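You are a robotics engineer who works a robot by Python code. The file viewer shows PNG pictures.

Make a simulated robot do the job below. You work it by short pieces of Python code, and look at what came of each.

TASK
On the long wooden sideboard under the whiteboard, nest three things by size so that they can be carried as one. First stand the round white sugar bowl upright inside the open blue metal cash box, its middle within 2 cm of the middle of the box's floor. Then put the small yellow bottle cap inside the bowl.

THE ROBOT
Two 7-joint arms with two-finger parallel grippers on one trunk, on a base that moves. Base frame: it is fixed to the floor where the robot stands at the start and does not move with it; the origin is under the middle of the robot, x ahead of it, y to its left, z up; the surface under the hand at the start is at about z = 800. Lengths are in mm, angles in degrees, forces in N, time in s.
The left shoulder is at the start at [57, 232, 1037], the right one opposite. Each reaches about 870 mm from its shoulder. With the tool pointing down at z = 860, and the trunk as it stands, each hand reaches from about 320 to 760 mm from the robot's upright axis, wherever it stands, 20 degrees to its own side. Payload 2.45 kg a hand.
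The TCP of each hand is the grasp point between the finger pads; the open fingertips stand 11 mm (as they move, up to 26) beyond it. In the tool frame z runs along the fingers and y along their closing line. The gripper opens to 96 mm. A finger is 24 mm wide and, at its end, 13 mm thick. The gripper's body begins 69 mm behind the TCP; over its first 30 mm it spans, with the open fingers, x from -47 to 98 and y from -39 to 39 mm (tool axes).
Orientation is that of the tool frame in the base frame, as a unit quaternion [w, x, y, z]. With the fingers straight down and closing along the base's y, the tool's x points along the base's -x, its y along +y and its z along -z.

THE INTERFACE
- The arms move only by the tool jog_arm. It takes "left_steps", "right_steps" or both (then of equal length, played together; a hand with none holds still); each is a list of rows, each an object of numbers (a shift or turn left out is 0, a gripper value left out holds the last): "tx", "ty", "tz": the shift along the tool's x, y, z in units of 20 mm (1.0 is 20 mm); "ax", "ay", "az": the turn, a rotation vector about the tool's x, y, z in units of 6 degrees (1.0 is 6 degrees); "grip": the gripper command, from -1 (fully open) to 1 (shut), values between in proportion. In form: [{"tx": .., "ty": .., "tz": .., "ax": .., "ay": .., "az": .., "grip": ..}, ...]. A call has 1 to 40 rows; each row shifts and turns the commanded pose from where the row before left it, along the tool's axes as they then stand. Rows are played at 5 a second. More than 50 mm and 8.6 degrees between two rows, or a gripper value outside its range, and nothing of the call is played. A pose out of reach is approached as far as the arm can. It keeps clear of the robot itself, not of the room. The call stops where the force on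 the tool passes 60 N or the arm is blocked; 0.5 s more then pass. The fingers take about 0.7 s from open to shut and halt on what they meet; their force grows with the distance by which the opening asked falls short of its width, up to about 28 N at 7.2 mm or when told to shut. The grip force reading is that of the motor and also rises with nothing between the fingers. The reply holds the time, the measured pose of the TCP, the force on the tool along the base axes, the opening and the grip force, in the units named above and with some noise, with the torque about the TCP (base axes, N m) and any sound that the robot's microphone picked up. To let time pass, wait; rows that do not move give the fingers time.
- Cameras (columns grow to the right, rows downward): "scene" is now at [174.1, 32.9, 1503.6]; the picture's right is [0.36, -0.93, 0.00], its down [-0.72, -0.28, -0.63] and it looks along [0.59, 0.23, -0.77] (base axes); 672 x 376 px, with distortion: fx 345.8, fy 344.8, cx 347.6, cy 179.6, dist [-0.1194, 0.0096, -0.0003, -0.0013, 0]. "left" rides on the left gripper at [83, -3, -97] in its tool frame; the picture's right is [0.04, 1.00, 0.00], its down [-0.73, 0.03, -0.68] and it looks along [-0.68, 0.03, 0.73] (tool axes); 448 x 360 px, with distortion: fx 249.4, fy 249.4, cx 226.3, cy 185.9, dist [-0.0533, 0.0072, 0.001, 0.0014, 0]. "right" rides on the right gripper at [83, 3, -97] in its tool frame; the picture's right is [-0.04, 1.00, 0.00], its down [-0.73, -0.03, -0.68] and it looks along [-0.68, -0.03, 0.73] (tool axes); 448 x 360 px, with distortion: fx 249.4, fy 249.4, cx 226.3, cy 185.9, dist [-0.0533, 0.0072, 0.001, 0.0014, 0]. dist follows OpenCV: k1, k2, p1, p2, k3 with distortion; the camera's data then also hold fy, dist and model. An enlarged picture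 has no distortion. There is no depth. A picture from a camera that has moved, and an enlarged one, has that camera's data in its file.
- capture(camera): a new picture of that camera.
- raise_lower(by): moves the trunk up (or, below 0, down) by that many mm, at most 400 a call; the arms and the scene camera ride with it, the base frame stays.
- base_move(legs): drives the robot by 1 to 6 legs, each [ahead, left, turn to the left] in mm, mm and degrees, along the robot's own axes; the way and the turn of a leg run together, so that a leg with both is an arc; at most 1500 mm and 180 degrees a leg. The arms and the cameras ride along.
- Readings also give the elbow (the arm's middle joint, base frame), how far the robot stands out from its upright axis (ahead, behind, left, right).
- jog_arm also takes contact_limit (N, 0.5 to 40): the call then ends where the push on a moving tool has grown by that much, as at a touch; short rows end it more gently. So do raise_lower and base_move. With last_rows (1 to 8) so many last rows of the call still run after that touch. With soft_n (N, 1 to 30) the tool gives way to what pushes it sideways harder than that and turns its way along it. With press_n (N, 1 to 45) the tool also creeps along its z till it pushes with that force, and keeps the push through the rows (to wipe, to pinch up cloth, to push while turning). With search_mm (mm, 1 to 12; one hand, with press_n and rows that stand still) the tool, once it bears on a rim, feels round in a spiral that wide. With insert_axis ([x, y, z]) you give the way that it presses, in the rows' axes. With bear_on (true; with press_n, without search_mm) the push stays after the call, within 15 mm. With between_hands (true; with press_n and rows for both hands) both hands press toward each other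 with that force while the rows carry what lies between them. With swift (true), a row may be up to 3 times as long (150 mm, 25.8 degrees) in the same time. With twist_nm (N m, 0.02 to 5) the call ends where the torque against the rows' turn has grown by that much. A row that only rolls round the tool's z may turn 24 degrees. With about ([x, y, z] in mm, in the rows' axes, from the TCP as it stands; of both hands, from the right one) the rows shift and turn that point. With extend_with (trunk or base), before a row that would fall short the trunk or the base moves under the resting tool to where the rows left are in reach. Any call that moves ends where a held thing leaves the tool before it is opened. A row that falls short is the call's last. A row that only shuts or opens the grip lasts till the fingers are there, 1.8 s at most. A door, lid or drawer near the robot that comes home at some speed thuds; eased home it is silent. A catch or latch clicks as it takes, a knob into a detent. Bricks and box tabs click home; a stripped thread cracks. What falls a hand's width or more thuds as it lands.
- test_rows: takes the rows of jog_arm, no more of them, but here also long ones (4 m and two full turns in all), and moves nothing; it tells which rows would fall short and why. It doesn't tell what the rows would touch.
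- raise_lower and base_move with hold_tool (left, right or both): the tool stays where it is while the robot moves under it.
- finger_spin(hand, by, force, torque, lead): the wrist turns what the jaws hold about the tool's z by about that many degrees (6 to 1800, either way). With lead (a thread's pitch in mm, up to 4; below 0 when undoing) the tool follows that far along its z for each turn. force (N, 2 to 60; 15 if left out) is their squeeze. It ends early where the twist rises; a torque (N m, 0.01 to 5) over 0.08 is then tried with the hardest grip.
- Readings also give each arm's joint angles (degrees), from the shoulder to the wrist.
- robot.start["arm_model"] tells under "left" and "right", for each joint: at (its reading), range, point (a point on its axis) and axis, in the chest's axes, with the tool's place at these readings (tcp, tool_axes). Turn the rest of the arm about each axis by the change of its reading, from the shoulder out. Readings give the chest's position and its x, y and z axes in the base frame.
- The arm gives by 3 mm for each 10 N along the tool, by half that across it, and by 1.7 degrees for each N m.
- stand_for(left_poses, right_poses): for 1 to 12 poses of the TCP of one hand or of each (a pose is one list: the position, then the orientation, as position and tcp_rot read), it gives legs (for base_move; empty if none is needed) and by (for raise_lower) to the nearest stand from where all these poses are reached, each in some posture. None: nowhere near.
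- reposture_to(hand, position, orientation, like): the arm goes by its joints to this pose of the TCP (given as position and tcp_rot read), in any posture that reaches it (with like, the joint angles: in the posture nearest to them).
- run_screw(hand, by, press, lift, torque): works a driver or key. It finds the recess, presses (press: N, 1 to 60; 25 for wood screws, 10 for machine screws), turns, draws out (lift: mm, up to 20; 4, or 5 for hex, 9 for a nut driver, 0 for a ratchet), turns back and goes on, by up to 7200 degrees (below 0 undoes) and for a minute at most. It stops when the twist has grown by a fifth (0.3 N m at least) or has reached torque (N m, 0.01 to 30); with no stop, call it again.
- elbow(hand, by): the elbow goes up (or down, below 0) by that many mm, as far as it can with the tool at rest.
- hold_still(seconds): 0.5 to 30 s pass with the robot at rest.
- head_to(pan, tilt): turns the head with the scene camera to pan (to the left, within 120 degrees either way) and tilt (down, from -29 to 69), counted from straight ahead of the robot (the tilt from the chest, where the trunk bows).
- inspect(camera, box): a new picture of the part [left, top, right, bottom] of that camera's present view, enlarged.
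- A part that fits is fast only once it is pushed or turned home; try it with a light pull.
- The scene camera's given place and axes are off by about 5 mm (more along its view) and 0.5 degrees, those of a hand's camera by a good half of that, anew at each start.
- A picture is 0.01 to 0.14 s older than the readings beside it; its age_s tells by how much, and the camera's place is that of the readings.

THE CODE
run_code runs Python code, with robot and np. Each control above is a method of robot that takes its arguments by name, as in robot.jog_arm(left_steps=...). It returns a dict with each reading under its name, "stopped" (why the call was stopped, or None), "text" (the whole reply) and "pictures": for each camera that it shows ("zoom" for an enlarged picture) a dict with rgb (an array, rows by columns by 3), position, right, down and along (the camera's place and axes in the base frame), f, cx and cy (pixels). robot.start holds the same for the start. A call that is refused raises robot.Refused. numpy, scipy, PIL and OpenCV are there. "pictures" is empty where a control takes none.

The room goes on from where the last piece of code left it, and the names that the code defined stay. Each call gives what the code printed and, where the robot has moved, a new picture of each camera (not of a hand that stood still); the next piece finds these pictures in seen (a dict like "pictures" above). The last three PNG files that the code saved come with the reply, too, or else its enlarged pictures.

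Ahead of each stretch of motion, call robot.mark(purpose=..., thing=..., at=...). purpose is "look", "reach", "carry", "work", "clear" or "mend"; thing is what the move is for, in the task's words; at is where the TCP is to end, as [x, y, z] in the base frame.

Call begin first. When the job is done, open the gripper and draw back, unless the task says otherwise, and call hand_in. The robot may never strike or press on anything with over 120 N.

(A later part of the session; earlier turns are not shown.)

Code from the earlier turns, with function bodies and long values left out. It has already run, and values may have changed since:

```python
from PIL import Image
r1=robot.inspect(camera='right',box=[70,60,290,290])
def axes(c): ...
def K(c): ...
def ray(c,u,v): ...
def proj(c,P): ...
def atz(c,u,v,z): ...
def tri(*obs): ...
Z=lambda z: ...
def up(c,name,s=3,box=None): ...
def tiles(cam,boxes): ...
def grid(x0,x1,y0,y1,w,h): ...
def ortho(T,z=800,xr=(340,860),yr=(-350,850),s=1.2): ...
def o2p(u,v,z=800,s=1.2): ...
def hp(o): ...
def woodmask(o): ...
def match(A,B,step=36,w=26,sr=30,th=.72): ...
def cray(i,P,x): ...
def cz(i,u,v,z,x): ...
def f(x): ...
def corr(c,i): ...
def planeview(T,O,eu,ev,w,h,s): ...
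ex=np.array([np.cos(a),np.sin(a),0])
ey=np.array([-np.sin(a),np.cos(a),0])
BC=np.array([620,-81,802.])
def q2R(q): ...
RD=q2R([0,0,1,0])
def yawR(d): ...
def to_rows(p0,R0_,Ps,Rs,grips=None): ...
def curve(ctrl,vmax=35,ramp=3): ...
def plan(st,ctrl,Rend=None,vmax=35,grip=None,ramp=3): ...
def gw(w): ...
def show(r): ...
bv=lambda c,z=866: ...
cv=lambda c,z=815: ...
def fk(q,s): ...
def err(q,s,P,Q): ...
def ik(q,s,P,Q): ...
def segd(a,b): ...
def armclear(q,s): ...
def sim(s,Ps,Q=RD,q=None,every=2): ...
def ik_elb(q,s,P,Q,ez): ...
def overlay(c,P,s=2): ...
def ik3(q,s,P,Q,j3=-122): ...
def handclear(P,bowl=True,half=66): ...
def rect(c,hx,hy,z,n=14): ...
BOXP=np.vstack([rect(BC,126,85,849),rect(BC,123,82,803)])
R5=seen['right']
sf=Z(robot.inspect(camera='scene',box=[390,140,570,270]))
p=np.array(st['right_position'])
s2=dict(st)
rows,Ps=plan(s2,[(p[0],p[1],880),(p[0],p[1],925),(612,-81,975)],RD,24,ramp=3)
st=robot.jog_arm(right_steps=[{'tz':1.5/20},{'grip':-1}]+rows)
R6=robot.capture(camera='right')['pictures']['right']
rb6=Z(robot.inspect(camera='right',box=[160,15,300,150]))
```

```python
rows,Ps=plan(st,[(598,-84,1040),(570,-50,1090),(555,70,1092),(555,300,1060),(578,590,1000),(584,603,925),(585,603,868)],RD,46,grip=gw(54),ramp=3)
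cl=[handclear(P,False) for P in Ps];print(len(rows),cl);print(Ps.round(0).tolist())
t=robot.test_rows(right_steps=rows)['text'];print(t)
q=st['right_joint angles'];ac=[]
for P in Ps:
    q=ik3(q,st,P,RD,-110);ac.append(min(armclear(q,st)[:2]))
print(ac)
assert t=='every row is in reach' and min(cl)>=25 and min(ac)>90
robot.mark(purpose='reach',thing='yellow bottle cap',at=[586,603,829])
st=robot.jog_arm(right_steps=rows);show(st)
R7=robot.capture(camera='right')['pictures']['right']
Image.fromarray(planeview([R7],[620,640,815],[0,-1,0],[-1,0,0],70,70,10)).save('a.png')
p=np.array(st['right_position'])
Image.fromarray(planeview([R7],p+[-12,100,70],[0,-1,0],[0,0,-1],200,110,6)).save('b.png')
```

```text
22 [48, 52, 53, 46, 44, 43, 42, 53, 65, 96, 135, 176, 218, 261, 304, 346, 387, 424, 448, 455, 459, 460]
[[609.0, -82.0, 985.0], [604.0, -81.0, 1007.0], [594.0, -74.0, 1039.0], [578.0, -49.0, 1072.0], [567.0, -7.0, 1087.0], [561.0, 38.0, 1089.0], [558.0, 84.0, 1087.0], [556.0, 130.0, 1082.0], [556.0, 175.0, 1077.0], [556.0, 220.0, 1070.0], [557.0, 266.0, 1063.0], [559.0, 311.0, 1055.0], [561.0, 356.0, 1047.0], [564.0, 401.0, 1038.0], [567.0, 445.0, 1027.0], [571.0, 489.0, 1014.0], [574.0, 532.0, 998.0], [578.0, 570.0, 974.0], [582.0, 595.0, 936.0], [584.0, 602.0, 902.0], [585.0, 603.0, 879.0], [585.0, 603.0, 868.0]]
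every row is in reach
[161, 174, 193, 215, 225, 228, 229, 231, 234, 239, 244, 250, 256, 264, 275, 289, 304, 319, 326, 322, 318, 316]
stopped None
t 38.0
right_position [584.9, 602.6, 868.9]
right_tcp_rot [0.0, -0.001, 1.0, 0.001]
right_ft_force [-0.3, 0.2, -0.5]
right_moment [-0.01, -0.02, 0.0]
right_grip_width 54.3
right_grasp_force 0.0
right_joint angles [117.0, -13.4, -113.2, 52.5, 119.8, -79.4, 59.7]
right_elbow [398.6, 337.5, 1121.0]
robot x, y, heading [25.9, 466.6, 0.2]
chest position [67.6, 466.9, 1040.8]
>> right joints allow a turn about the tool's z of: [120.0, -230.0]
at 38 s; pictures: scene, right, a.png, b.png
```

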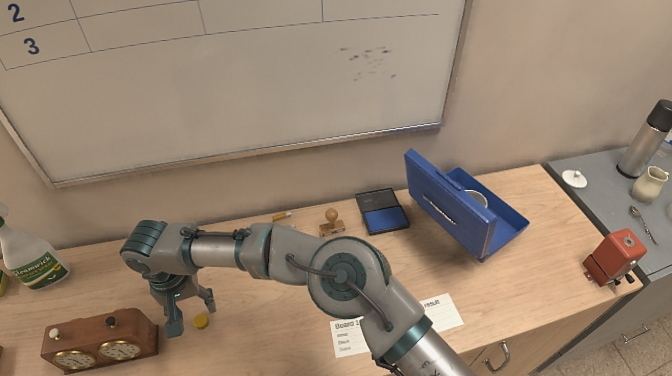

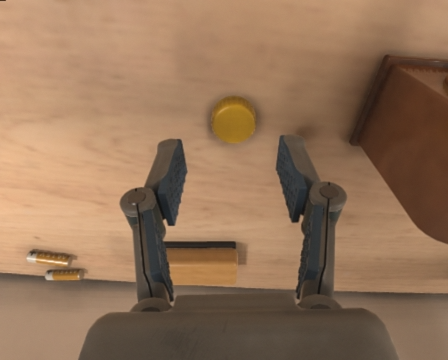

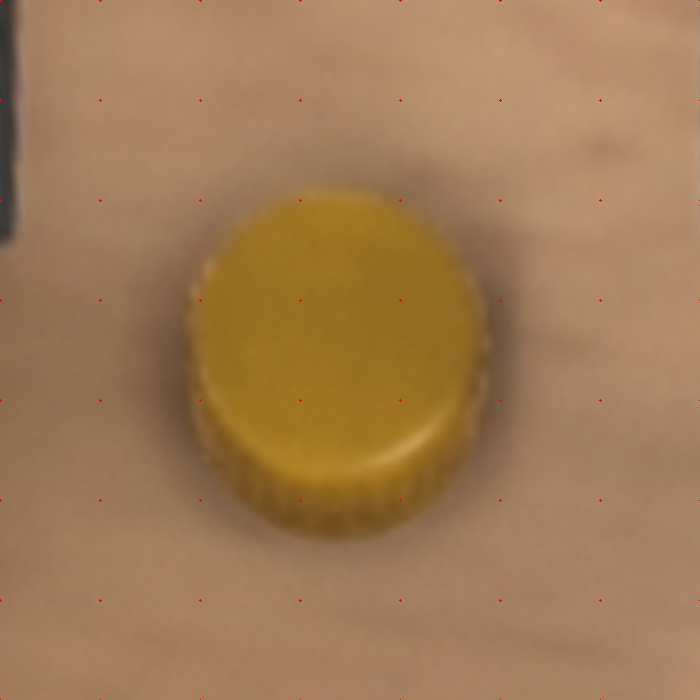

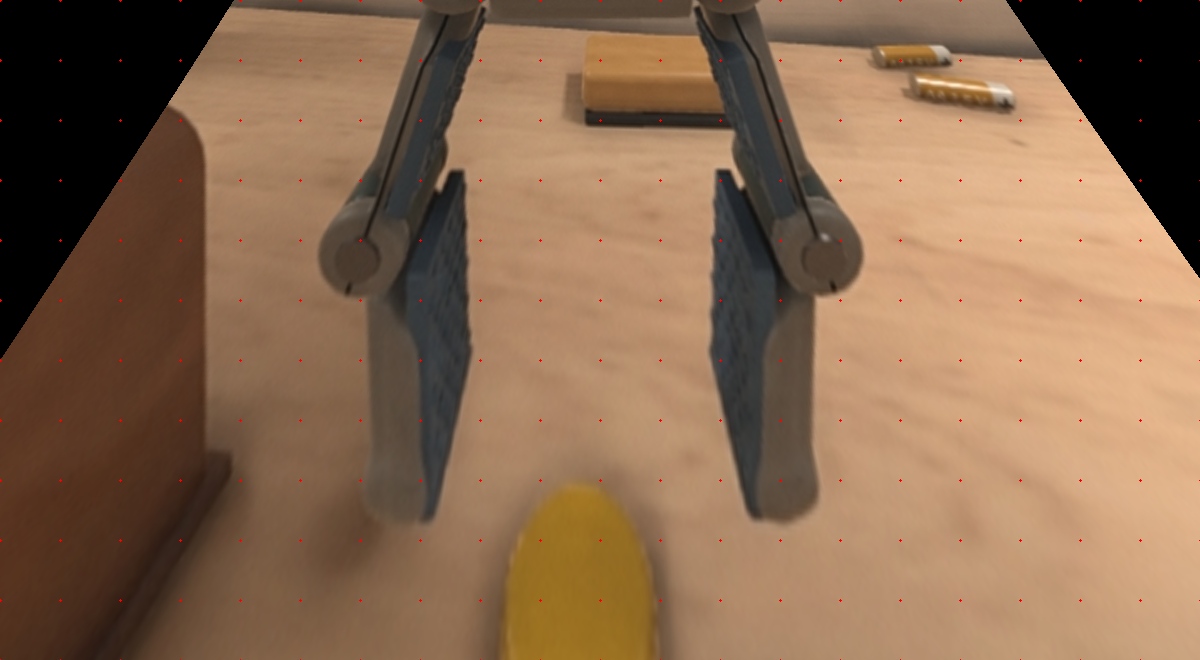

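```python
rows,Ps=plan(st,[(586.2,604.6,850),(586.2,604.6,838),(586.2,604.6,827)],RD,5,ramp=2)
st=robot.jog_arm(right_steps=rows,contact_limit=4);show(st)
R8=robot.capture(camera='right')['pictures']['right']
zc=Z(robot.inspect(camera='right',box=[145,105,325,225]));up(zc,'a.png',2)
sc=Z(robot.inspect(camera='scene',box=[160,290,250,350]));up(sc,'b.png',2)
```

```text
stopped None
t 40.5
right_position [585.1, 603.7, 826.9]
right_tcp_rot [0.0, -0.002, 1.0, 0.0]
right_ft_force [0.1, 0.2, -0.6]
right_moment [0.0, 0.01, 0.02]
right_grip_width 54.3
right_grasp_force 0.1
right_joint angles [112.6, -14.0, -114.4, 51.9, 116.9, -76.6, 60.2]
right_elbow [402.6, 341.2, 1092.6]
robot x, y, heading [25.9, 466.6, 0.2]
chest position [67.7, 467.0, 1040.8]
>> right joints allow a turn about the tool's z of: [120.0, -230.0]
at 41 s; pictures: scene, right, a.png, b.png
```

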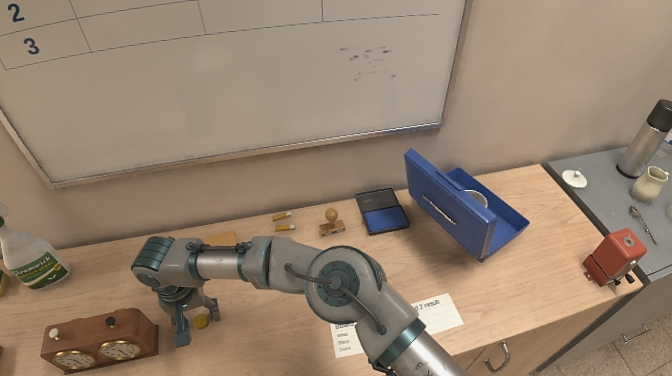

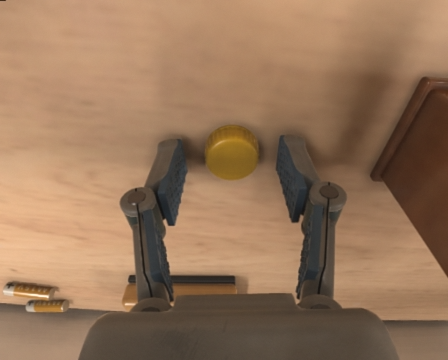

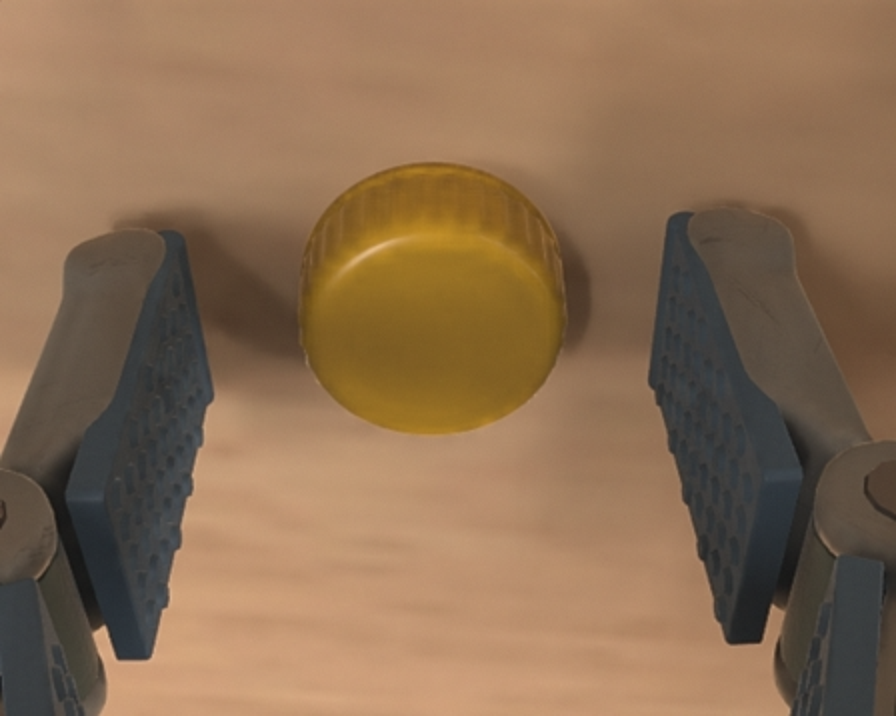

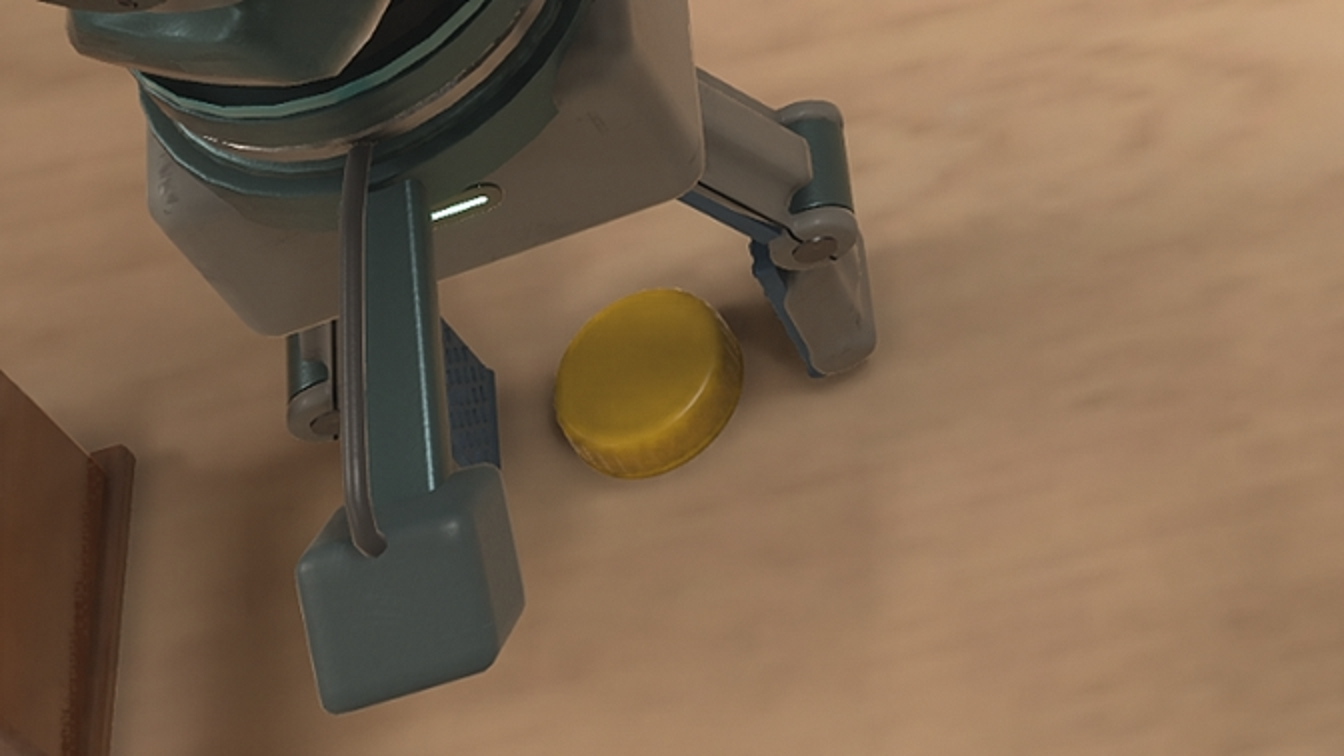

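```python
st=robot.jog_arm(right_steps=[{'grip':gw(25)}]);show(st)
zc=Z(robot.inspect(camera='right',box=[145,105,325,225]));up(zc,'a.png',2)
R9=robot.capture(camera='right')['pictures']['right'];p=np.array(st['right_position'])
Image.fromarray(planeview([R9],p+[-12,60,70],[0,-1,0],[0,0,-1],120,110,8)).save('b.png')
```

```text
stopped None
t 41.7
right_position [585.3, 603.7, 827.4]
right_tcp_rot [0.0, -0.001, 1.0, -0.001]
right_ft_force [0.0, 0.4, 0.5]
right_moment [0.03, 0.0, -0.02]
right_grip_width 31.6
right_grasp_force 21.9
right_joint angles [112.6, -14.3, -114.3, 51.5, 117.0, -76.9, 60.0]
right_elbow [404.5, 344.7, 1096.1]
robot x, y, heading [25.9, 466.6, 0.2]
chest position [67.7, 467.0, 1040.8]
>> right joints allow a turn about the tool's z of: [120.0, -230.0]
at 42 s; pictures: scene, right, a.png, b.png
```

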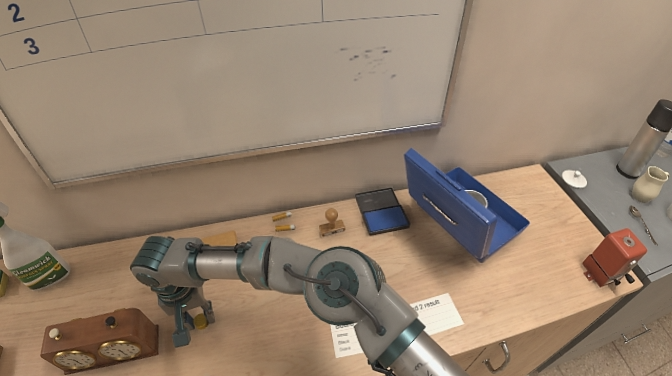

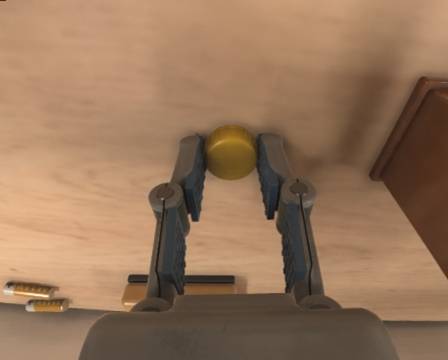

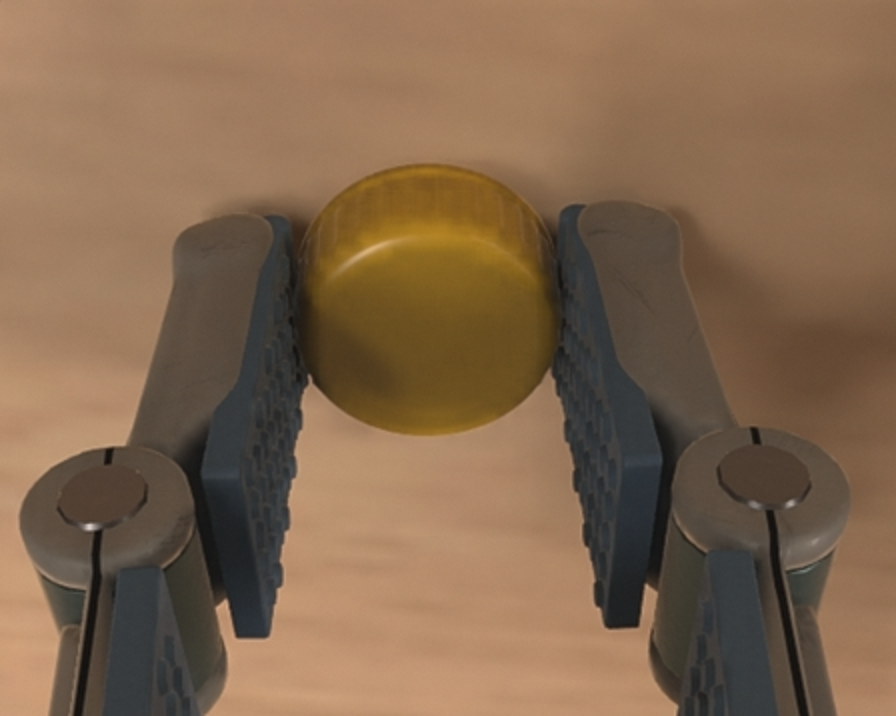

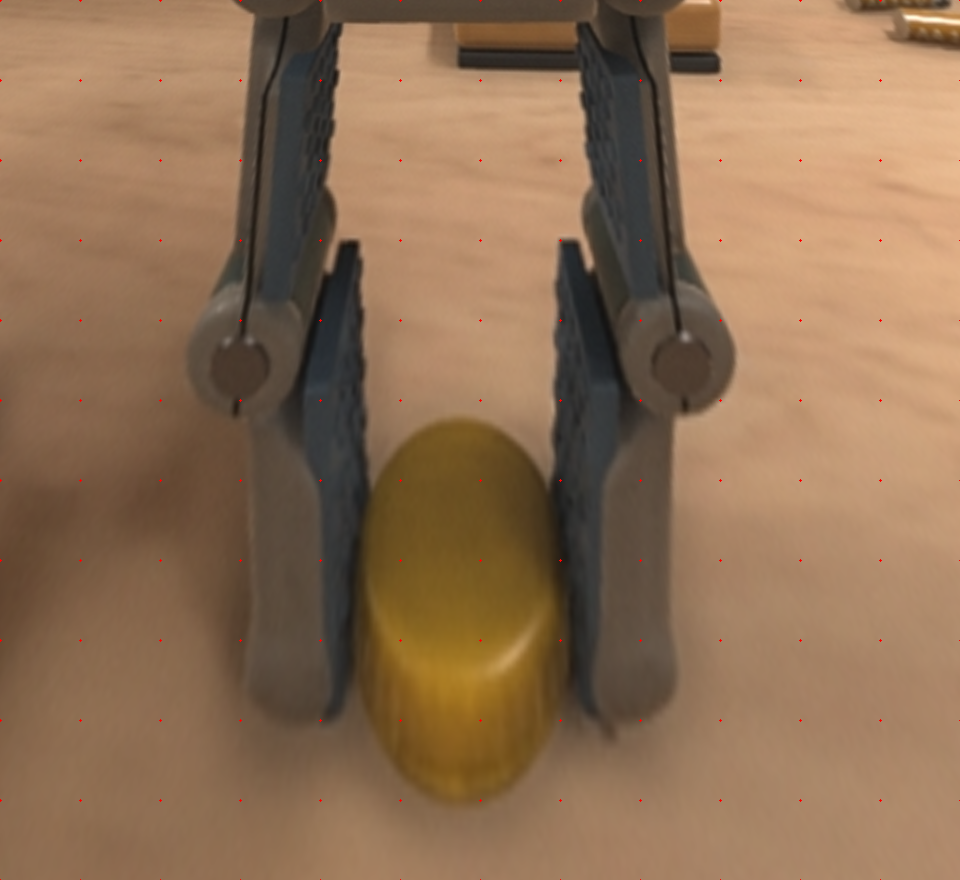

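```python
rows,Ps=plan(st,[(585,603,900),(578,585,1000),(555,300,1062),(555,70,1096),(570,-60,1094),(608,-82,1020),(620,-79.5,965),(620.5,-79.3,925)],RD,42,ramp=3)
cl=[handclear(P,False,40) for P in Ps];print(len(rows),cl)
t=robot.test_rows(right_steps=rows)['text'];print(t)
assert t=='every row is in reach' and min(cl)>=25
robot.mark(purpose='carry',thing='yellow bottle cap into the sugar bowl',at=[620.5,-79.3,861])
st=robot.jog_arm(right_steps=rows);show(st)
rb7=Z(robot.inspect(camera='right',box=[145,25,320,195]))
Image.fromarray(planeview([rb7],[680,-20,869.5],[0,-1,0],[-1,0,0],120,130,7)).save('a.png')
```

```text
26 [473, 472, 469, 458, 438, 409, 376, 342, 303, 264, 226, 188, 150, 115, 84, 57, 46, 47, 47, 59, 73, 77, 72, 64, 59, 56]
every row is in reach
stopped None
t 47.9
right_position [619.8, -79.6, 926.2]
right_tcp_rot [0.0, -0.002, 1.0, -0.001]
right_ft_force [-0.2, 0.0, -0.5]
right_moment [0.04, -0.01, -0.03]
right_grip_width 31.6
right_grasp_force 21.6
right_joint angles [122.1, 52.3, -115.3, 49.8, 104.9, -92.7, -5.1]
right_elbow [306.3, -24.4, 1115.1]
robot x, y, heading [25.9, 466.6, 0.2]
chest position [66.3, 462.6, 1040.6]
>> right joints allow a turn about the tool's z of: [180.0, -160.0]
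at 48 s; pictures: scene, right, a.png
```

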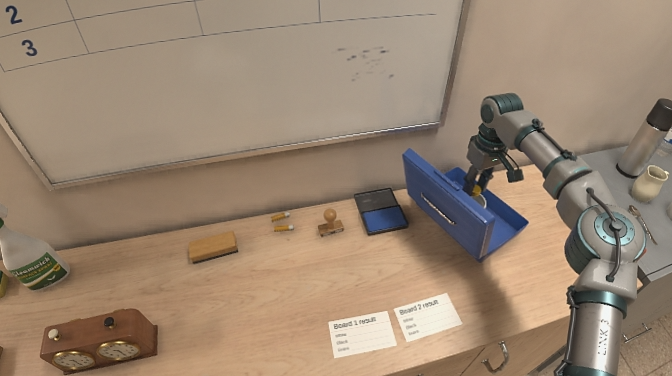

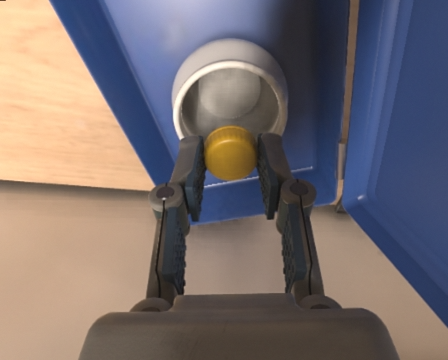

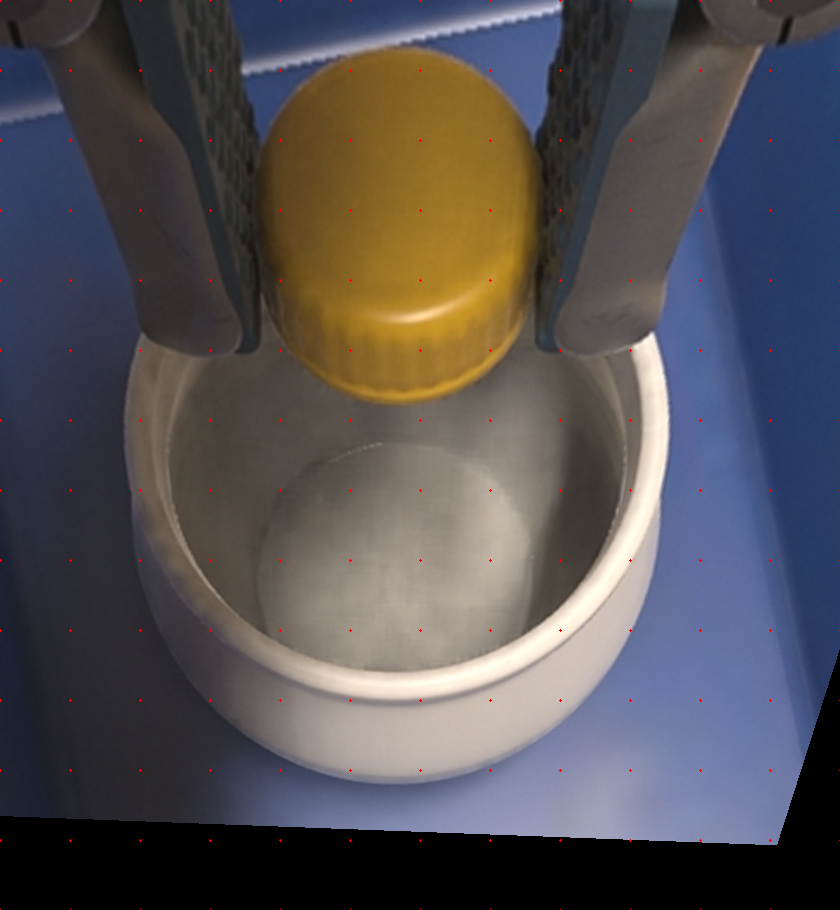

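```python
rows,Ps=plan(st,[(619.6,-78.9,905),(619.6,-78.9,885),(619.6,-78.9,858)],RD,5,ramp=1)
st=robot.jog_arm(right_steps=rows,contact_limit=3);show(st)
zc=Z(robot.inspect(camera='right',box=[135,60,330,250]));up(zc,'a.png',2)
```

```text
stopped None
t 51.3
right_position [619.5, -77.0, 858.4]
right_tcp_rot [0.002, 0.003, 1.0, -0.002]
right_ft_force [-0.2, -0.4, 0.8]
right_moment [-0.02, -0.02, -0.02]
right_grip_width 31.6
right_grasp_force 22.3
right_joint angles [116.5, 54.5, -116.8, 54.4, 105.3, -84.3, -2.5]
right_elbow [300.8, -29.5, 1088.6]
robot x, y, heading [25.9, 466.6, 0.2]
chest position [66.2, 462.5, 1040.6]
>> right joints allow a turn about the tool's z of: [180.0, -170.0]
at 51 s; pictures: scene, right, a.png
```

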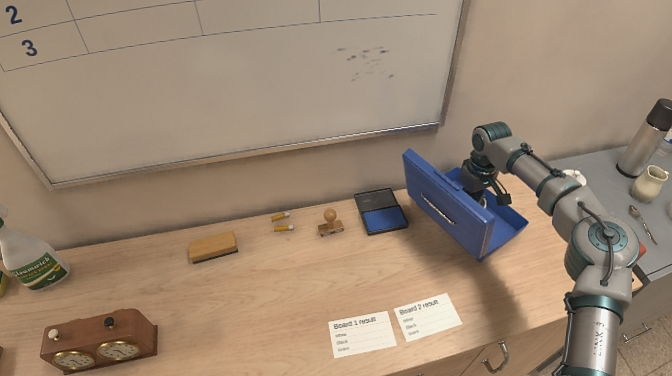

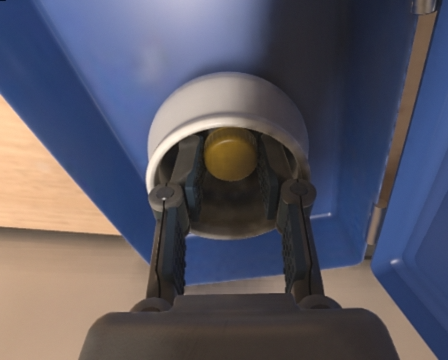

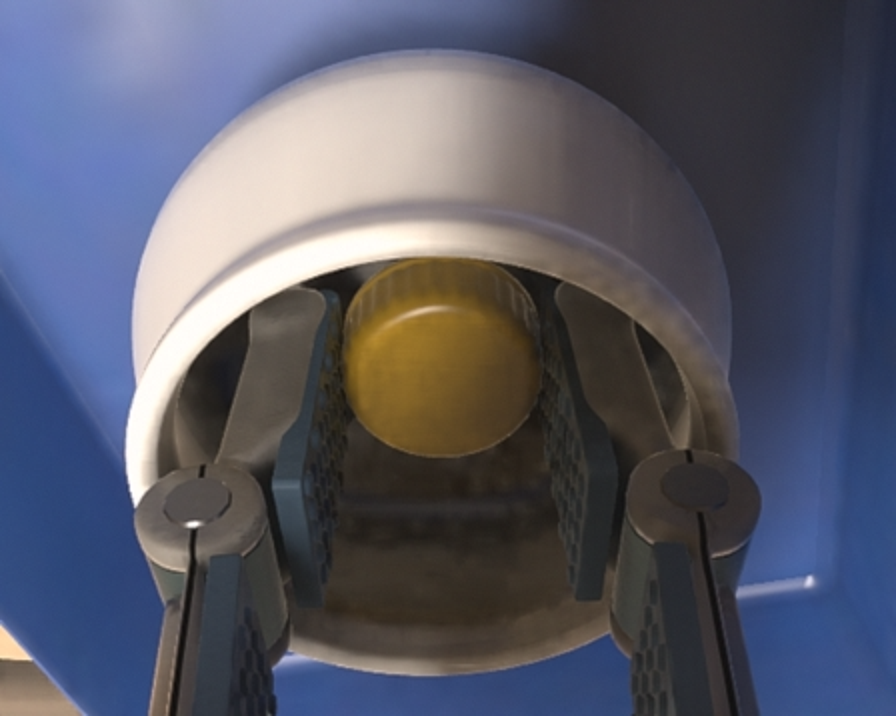

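```python
robot.mark(purpose='clear',thing='yellow bottle cap',at=[585,-95,1060])
st=robot.jog_arm(right_steps=[{'ty':-1.3/20,'grip':gw(36)},{},{}]);show(st)
zc=Z(robot.inspect(camera='right',box=[135,60,330,250]));up(zc,'a.png',2)
```

```text
stopped None
t 52.0
right_position [617.9, -79.7, 856.7]
right_tcp_rot [0.002, 0.005, 1.0, -0.001]
right_ft_force [0.1, -0.4, 0.4]
right_moment [-0.01, -0.01, -0.02]
right_grip_width 34.4
right_grasp_force 0.0
right_joint angles [116.4, 54.4, -116.7, 53.9, 105.4, -84.5, -2.8]
right_elbow [298.6, -30.8, 1088.2]
robot x, y, heading [25.9, 466.6, 0.2]
chest position [66.2, 462.5, 1040.6]
>> right joints allow a turn about the tool's z of: [180.0, -170.0]
at 52 s; pictures: scene, a.png
```

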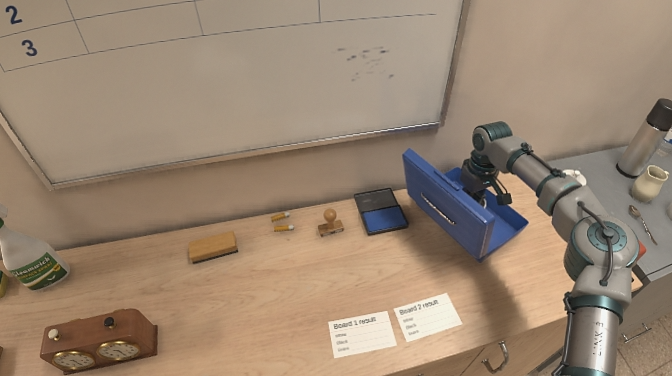

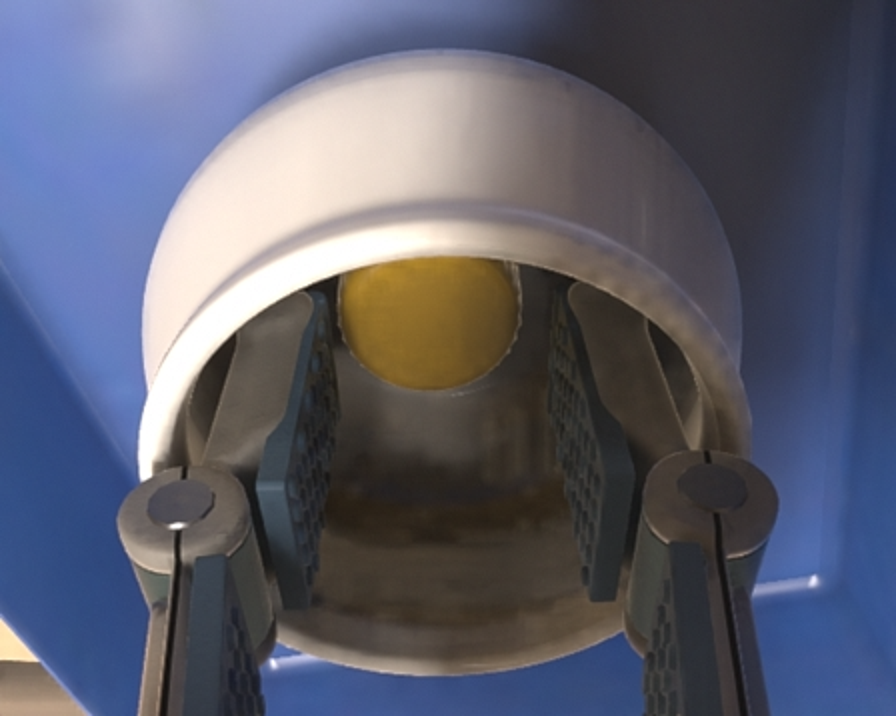

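```python
rows,Ps=plan(st,[(618.5,-79.2,885),(618.5,-79.2,915),(618.5,-79.2,960),(590,-84,1030),(535,-92,1075)],RD,30,ramp=4)
for d,P in zip(rows,Ps):
    if P[2]>950: d['grip']=-1.0
cl=[handclear(P,False) for P in Ps];print(cl,Ps.round(0).tolist())
t=robot.test_rows(right_steps=rows)['text'];assert t=='every row is in reach' and min(cl)>15
st=robot.jog_arm(right_steps=rows);show(st)
RF=robot.capture(camera='right')['pictures']['right']
zf=Z(robot.inspect(camera='right',box=[120,0,350,185]))
Image.fromarray(overlay(zf,np.vstack([rect(BC,126,85,849),[[620,-81,869.5]]]))).save('a.png')
Image.fromarray(np.hstack([planeview([zf],[790,50,z],[0,-1,0],[-1,0,0],260,340,2.5) for z in (849,869.5)])).save('b.png')
```

```text
[16, 17, 21, 27, 35, 42, 49, 55, 60, 63, 67, 71, 72] [[618.0, -80.0, 862.0], [618.0, -79.0, 873.0], [618.0, -79.0, 890.0], [618.0, -79.0, 911.0], [618.0, -79.0, 939.0], [613.0, -80.0, 966.0], [604.0, -82.0, 992.0], [591.0, -84.0, 1016.0], [574.0, -86.0, 1037.0], [559.0, -88.0, 1053.0], [547.0, -90.0, 1064.0], [539.0, -91.0, 1072.0], [535.0, -92.0, 1075.0]]
stopped None
t 55.1
right_position [537.9, -93.0, 1075.2]
right_tcp_rot [0.001, -0.004, 1.0, 0.002]
right_ft_force [0.2, 0.5, -2.1]
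right_moment [0.0, -0.02, 0.04]
right_grip_width 39.8
right_grasp_force 0.1
right_joint angles [142.8, 58.6, -115.6, 57.9, 102.1, -110.7, -3.6]
right_elbow [239.2, -47.8, 1166.8]
robot x, y, heading [25.8, 466.6, 0.2]
chest position [66.1, 462.1, 1040.6]
>> right joints allow a turn about the tool's z of: [180.0, -160.0]
at 55 s; pictures: scene, right, a.png, b.png
```

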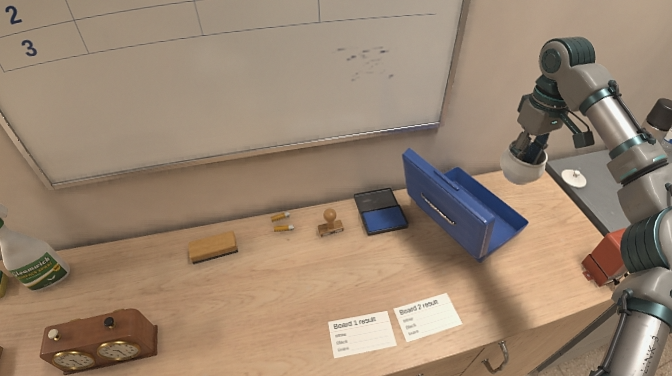

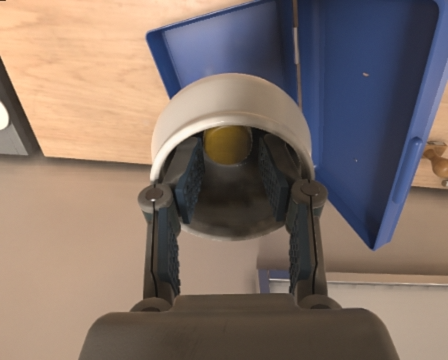

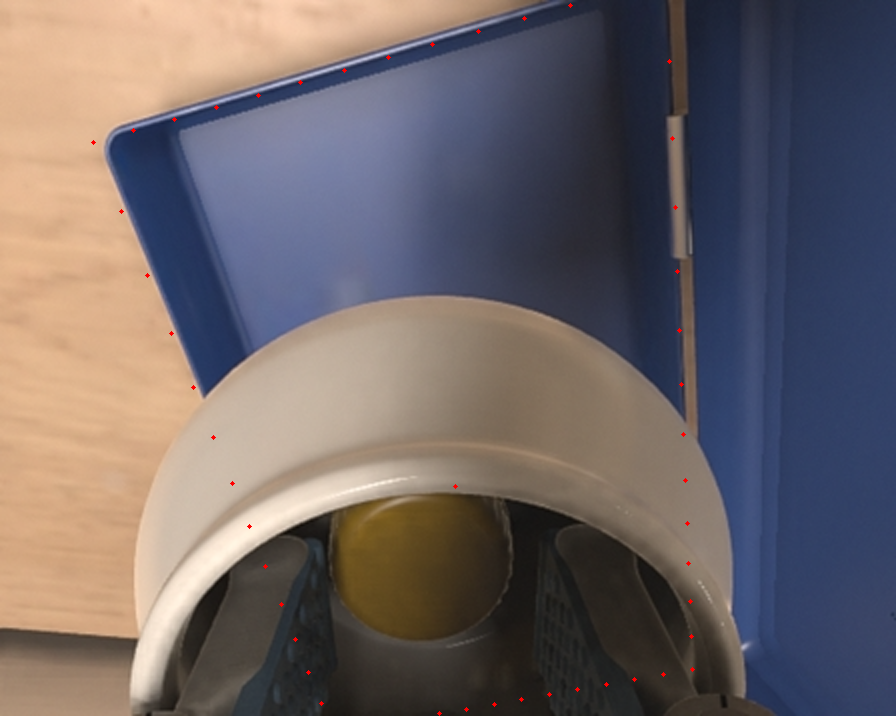

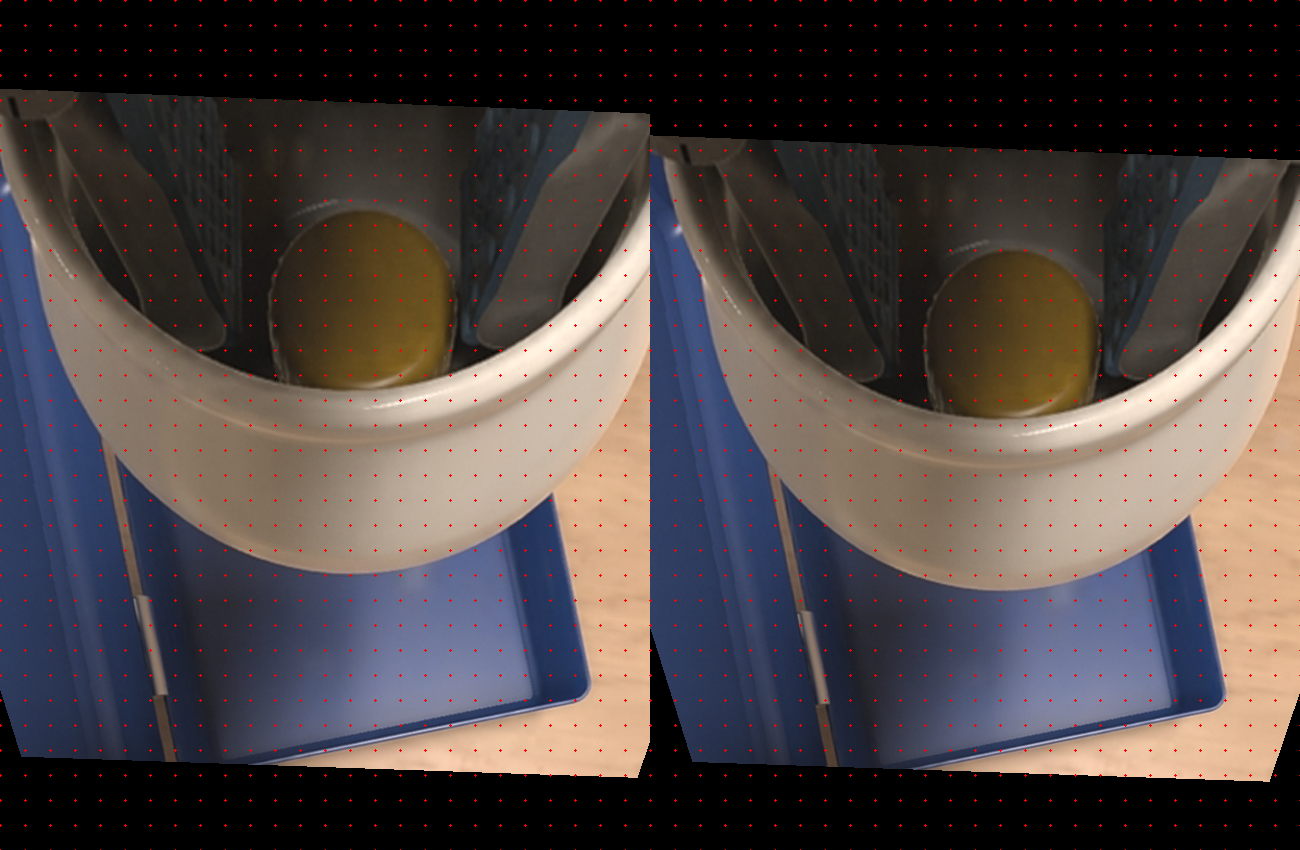

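```python
robot.mark(purpose='mend',thing='white sugar bowl back into the blue cash box',at=[620,-80,857])
rows,Ps=plan(st,[(590,-84,1025),(619,-80,960),(620,-80,910),(620,-80,872)],RD,22,ramp=4,grip=-1)
st=robot.jog_arm(right_steps=rows);show(st)
assert st['stopped'] is None and st['right_ft_force'][2]<1 and st['right_grip_width']<50
rows,Ps=plan(st,[(620,-80,851)],RD,2.5,ramp=0,grip=-1)
st=robot.jog_arm(right_steps=rows,contact_limit=3);show(st)
zd=Z(robot.inspect(camera='right',box=[135,60,330,250]));up(zd,'a.png',2)
p=np.array(st['right_position'])
Image.fromarray(np.hstack([planeview([zd],[p[0]+30,p[1]+30,p[2]-d],[0,-1,0],[-1,0,0],60,60,7) for d in (22,28,34)])).save('b.png')
```

```text
stopped None
t 58.6
right_position [618.2, -80.9, 870.8]
right_tcp_rot [-0.003, 0.003, 1.0, -0.002]
right_ft_force [-0.4, 0.0, -2.6]
right_moment [0.0, -0.01, -0.04]
right_grip_width 39.7
right_grasp_force 0.1
right_joint angles [117.6, 53.9, -116.6, 52.5, 105.4, -86.7, -3.7]
right_elbow [303.2, -29.2, 1094.0]
robot x, y, heading [25.9, 466.6, 0.2]
chest position [66.6, 462.3, 1040.2]
>> right joints allow a turn about the tool's z of: [180.0, -160.0]
stopped stopped in row 8 (right hand): the force on the tool changed by as much as was asked; the commanded pose now lies on the row's line, as far along as the tool got
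t 60.8
right_position [619.9, -79.3, 858.0]
right_tcp_rot [-0.004, -0.003, 1.0, 0.0]
right_ft_force [0.1, 0.2, -0.4]
right_moment [-0.09, 0.01, 0.0]
right_grip_width 40.6
right_grasp_force 0.1
right_joint angles [117.0, 53.5, -118.7, 52.6, 107.1, -84.5, -4.3]
right_elbow [300.8, -28.0, 1089.7]
robot x, y, heading [25.8, 466.5, 0.2]
chest position [66.3, 462.5, 1040.3]
>> right joints allow a turn about the tool's z of: [180.0, -160.0]
>> stopped in row 8 (right hand): the force on the tool changed by as much as was asked; the commanded pose now lies on the row's line, as far along as the tool got
at 61 s; pictures: scene, right, a.png, b.png
```

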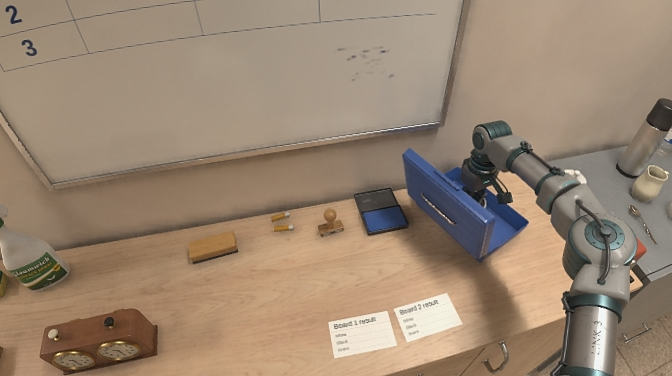

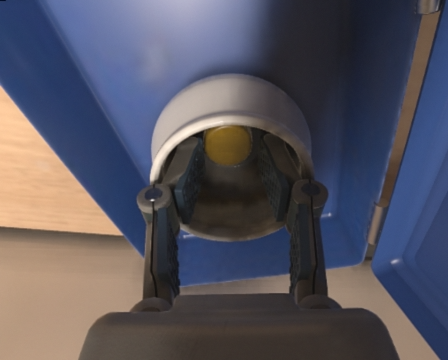

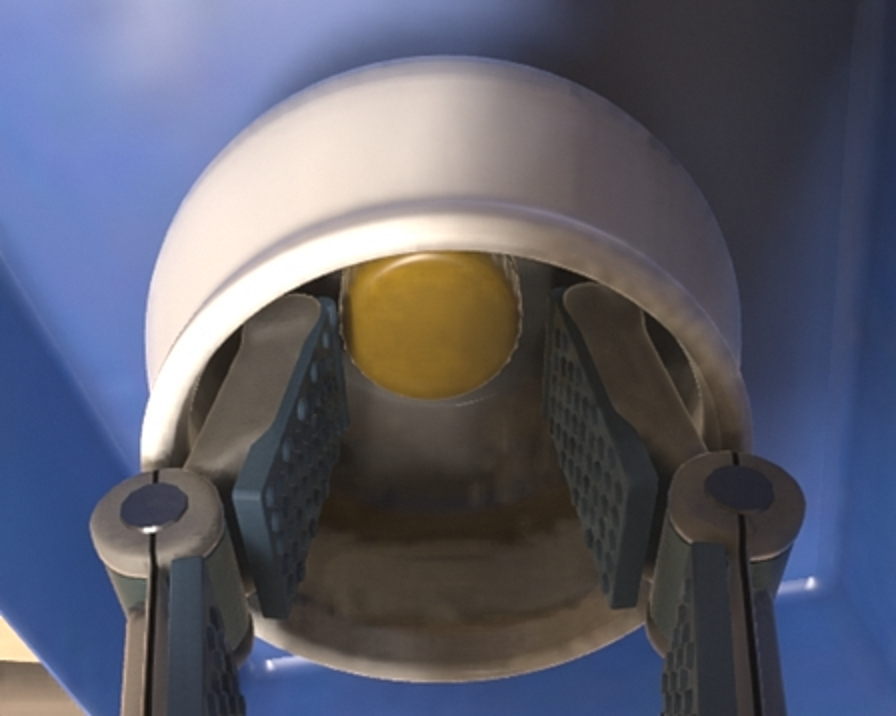

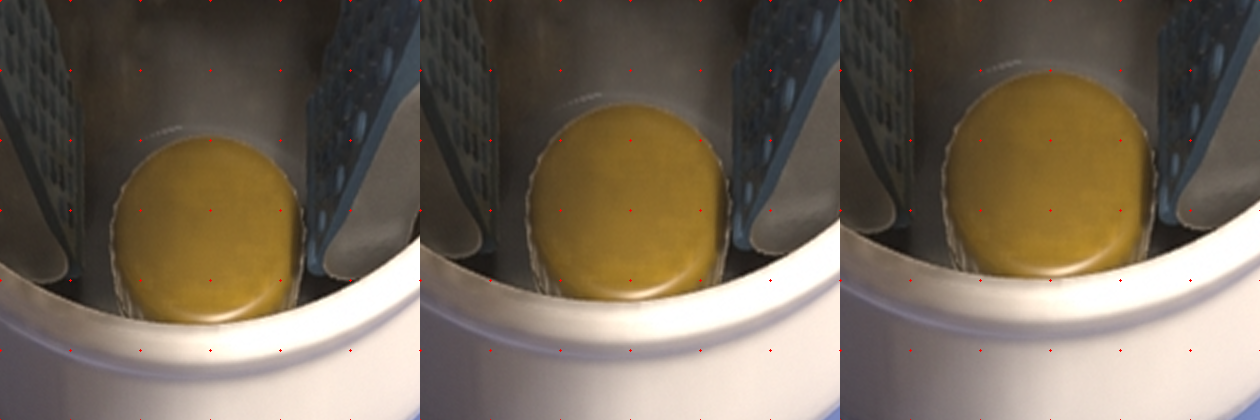

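```python
robot.mark(purpose='clear',thing='white sugar bowl with the cap',at=[535,-92,1075])
st=robot.jog_arm(right_steps=[{'grip':gw(18)}]);show(st)
assert st['right_grip_width']<22
rows,Ps=plan(st,[(620,-79.5,885),(620,-79.5,920)],RD,14,ramp=2)
st=robot.jog_arm(right_steps=rows);show(st)
```

```text
stopped None
t 61.9
right_position [619.4, -79.8, 857.8]
right_tcp_rot [0.002, 0.0, 1.0, 0.002]
right_ft_force [-1.1, 0.4, 0.1]
right_moment [0.01, -0.03, 0.0]
right_grip_width 18.0
right_grasp_force 0.1
right_joint angles [117.1, 54.2, -118.4, 53.5, 106.8, -83.9, -3.7]
right_elbow [303.3, -33.0, 1092.1]
robot x, y, heading [25.9, 466.6, 0.2]
chest position [66.2, 462.6, 1040.4]
>> right joints allow a turn about the tool's z of: [180.0, -160.0]
stopped None
t 63.6
right_position [620.4, -79.0, 919.9]
right_tcp_rot [0.001, 0.0, 1.0, -0.001]
right_ft_force [0.2, 0.5, -0.2]
right_moment [-0.02, 0.0, 0.03]
right_grip_width 18.0
right_grasp_force 0.0
right_joint angles [121.7, 52.3, -116.0, 50.2, 105.3, -91.5, -4.7]
right_elbow [301.0, -23.4, 1106.4]
robot x, y, heading [25.9, 466.6, 0.2]
chest position [66.3, 462.6, 1040.4]
>> right joints allow a turn about the tool's z of: [180.0, -160.0]
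at 64 s; pictures: scene, right
```

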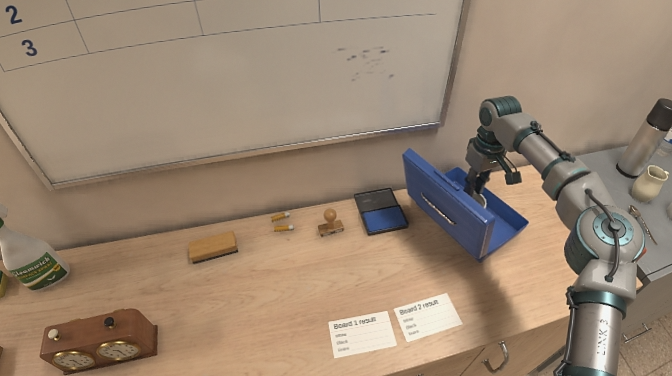

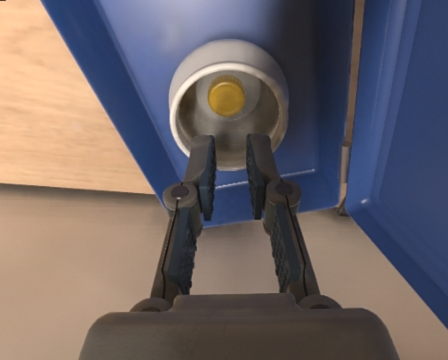

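```python
rows,Ps=plan(st,[(615,-80,965),(585,-85,1030),(530,-92,1075)],RD,30,ramp=3,grip=-1)
st=robot.jog_arm(right_steps=rows);show(st)
zf=Z(robot.inspect(camera='right',box=[120,0,350,190]))
Image.fromarray(overlay(zf,np.vstack([rect(BC,126,85,849),[[620,-81,869.5]]]))).save('a.png')
Image.fromarray(np.hstack([planeview([zf],[790,50,z],[0,-1,0],[-1,0,0],260,340,2.5) for z in (849,869.5)])).save('b.png')
```

```text
stopped None
t 66.1
right_position [530.2, -91.9, 1075.5]
right_tcp_rot [-0.002, 0.0, 1.0, 0.001]
right_ft_force [-0.4, 0.1, -0.4]
right_moment [-0.02, -0.02, -0.02]
right_grip_width 95.3
right_grasp_force 0.1
right_joint angles [144.2, 59.5, -117.4, 59.8, 102.6, -110.6, -2.5]
right_elbow [236.1, -48.6, 1166.7]
robot x, y, heading [25.8, 466.6, 0.2]
chest position [65.9, 462.8, 1041.6]
>> right joints allow a turn about the tool's z of: [180.0, -170.0]
at 66 s; pictures: scene, right, a.png, b.png
```

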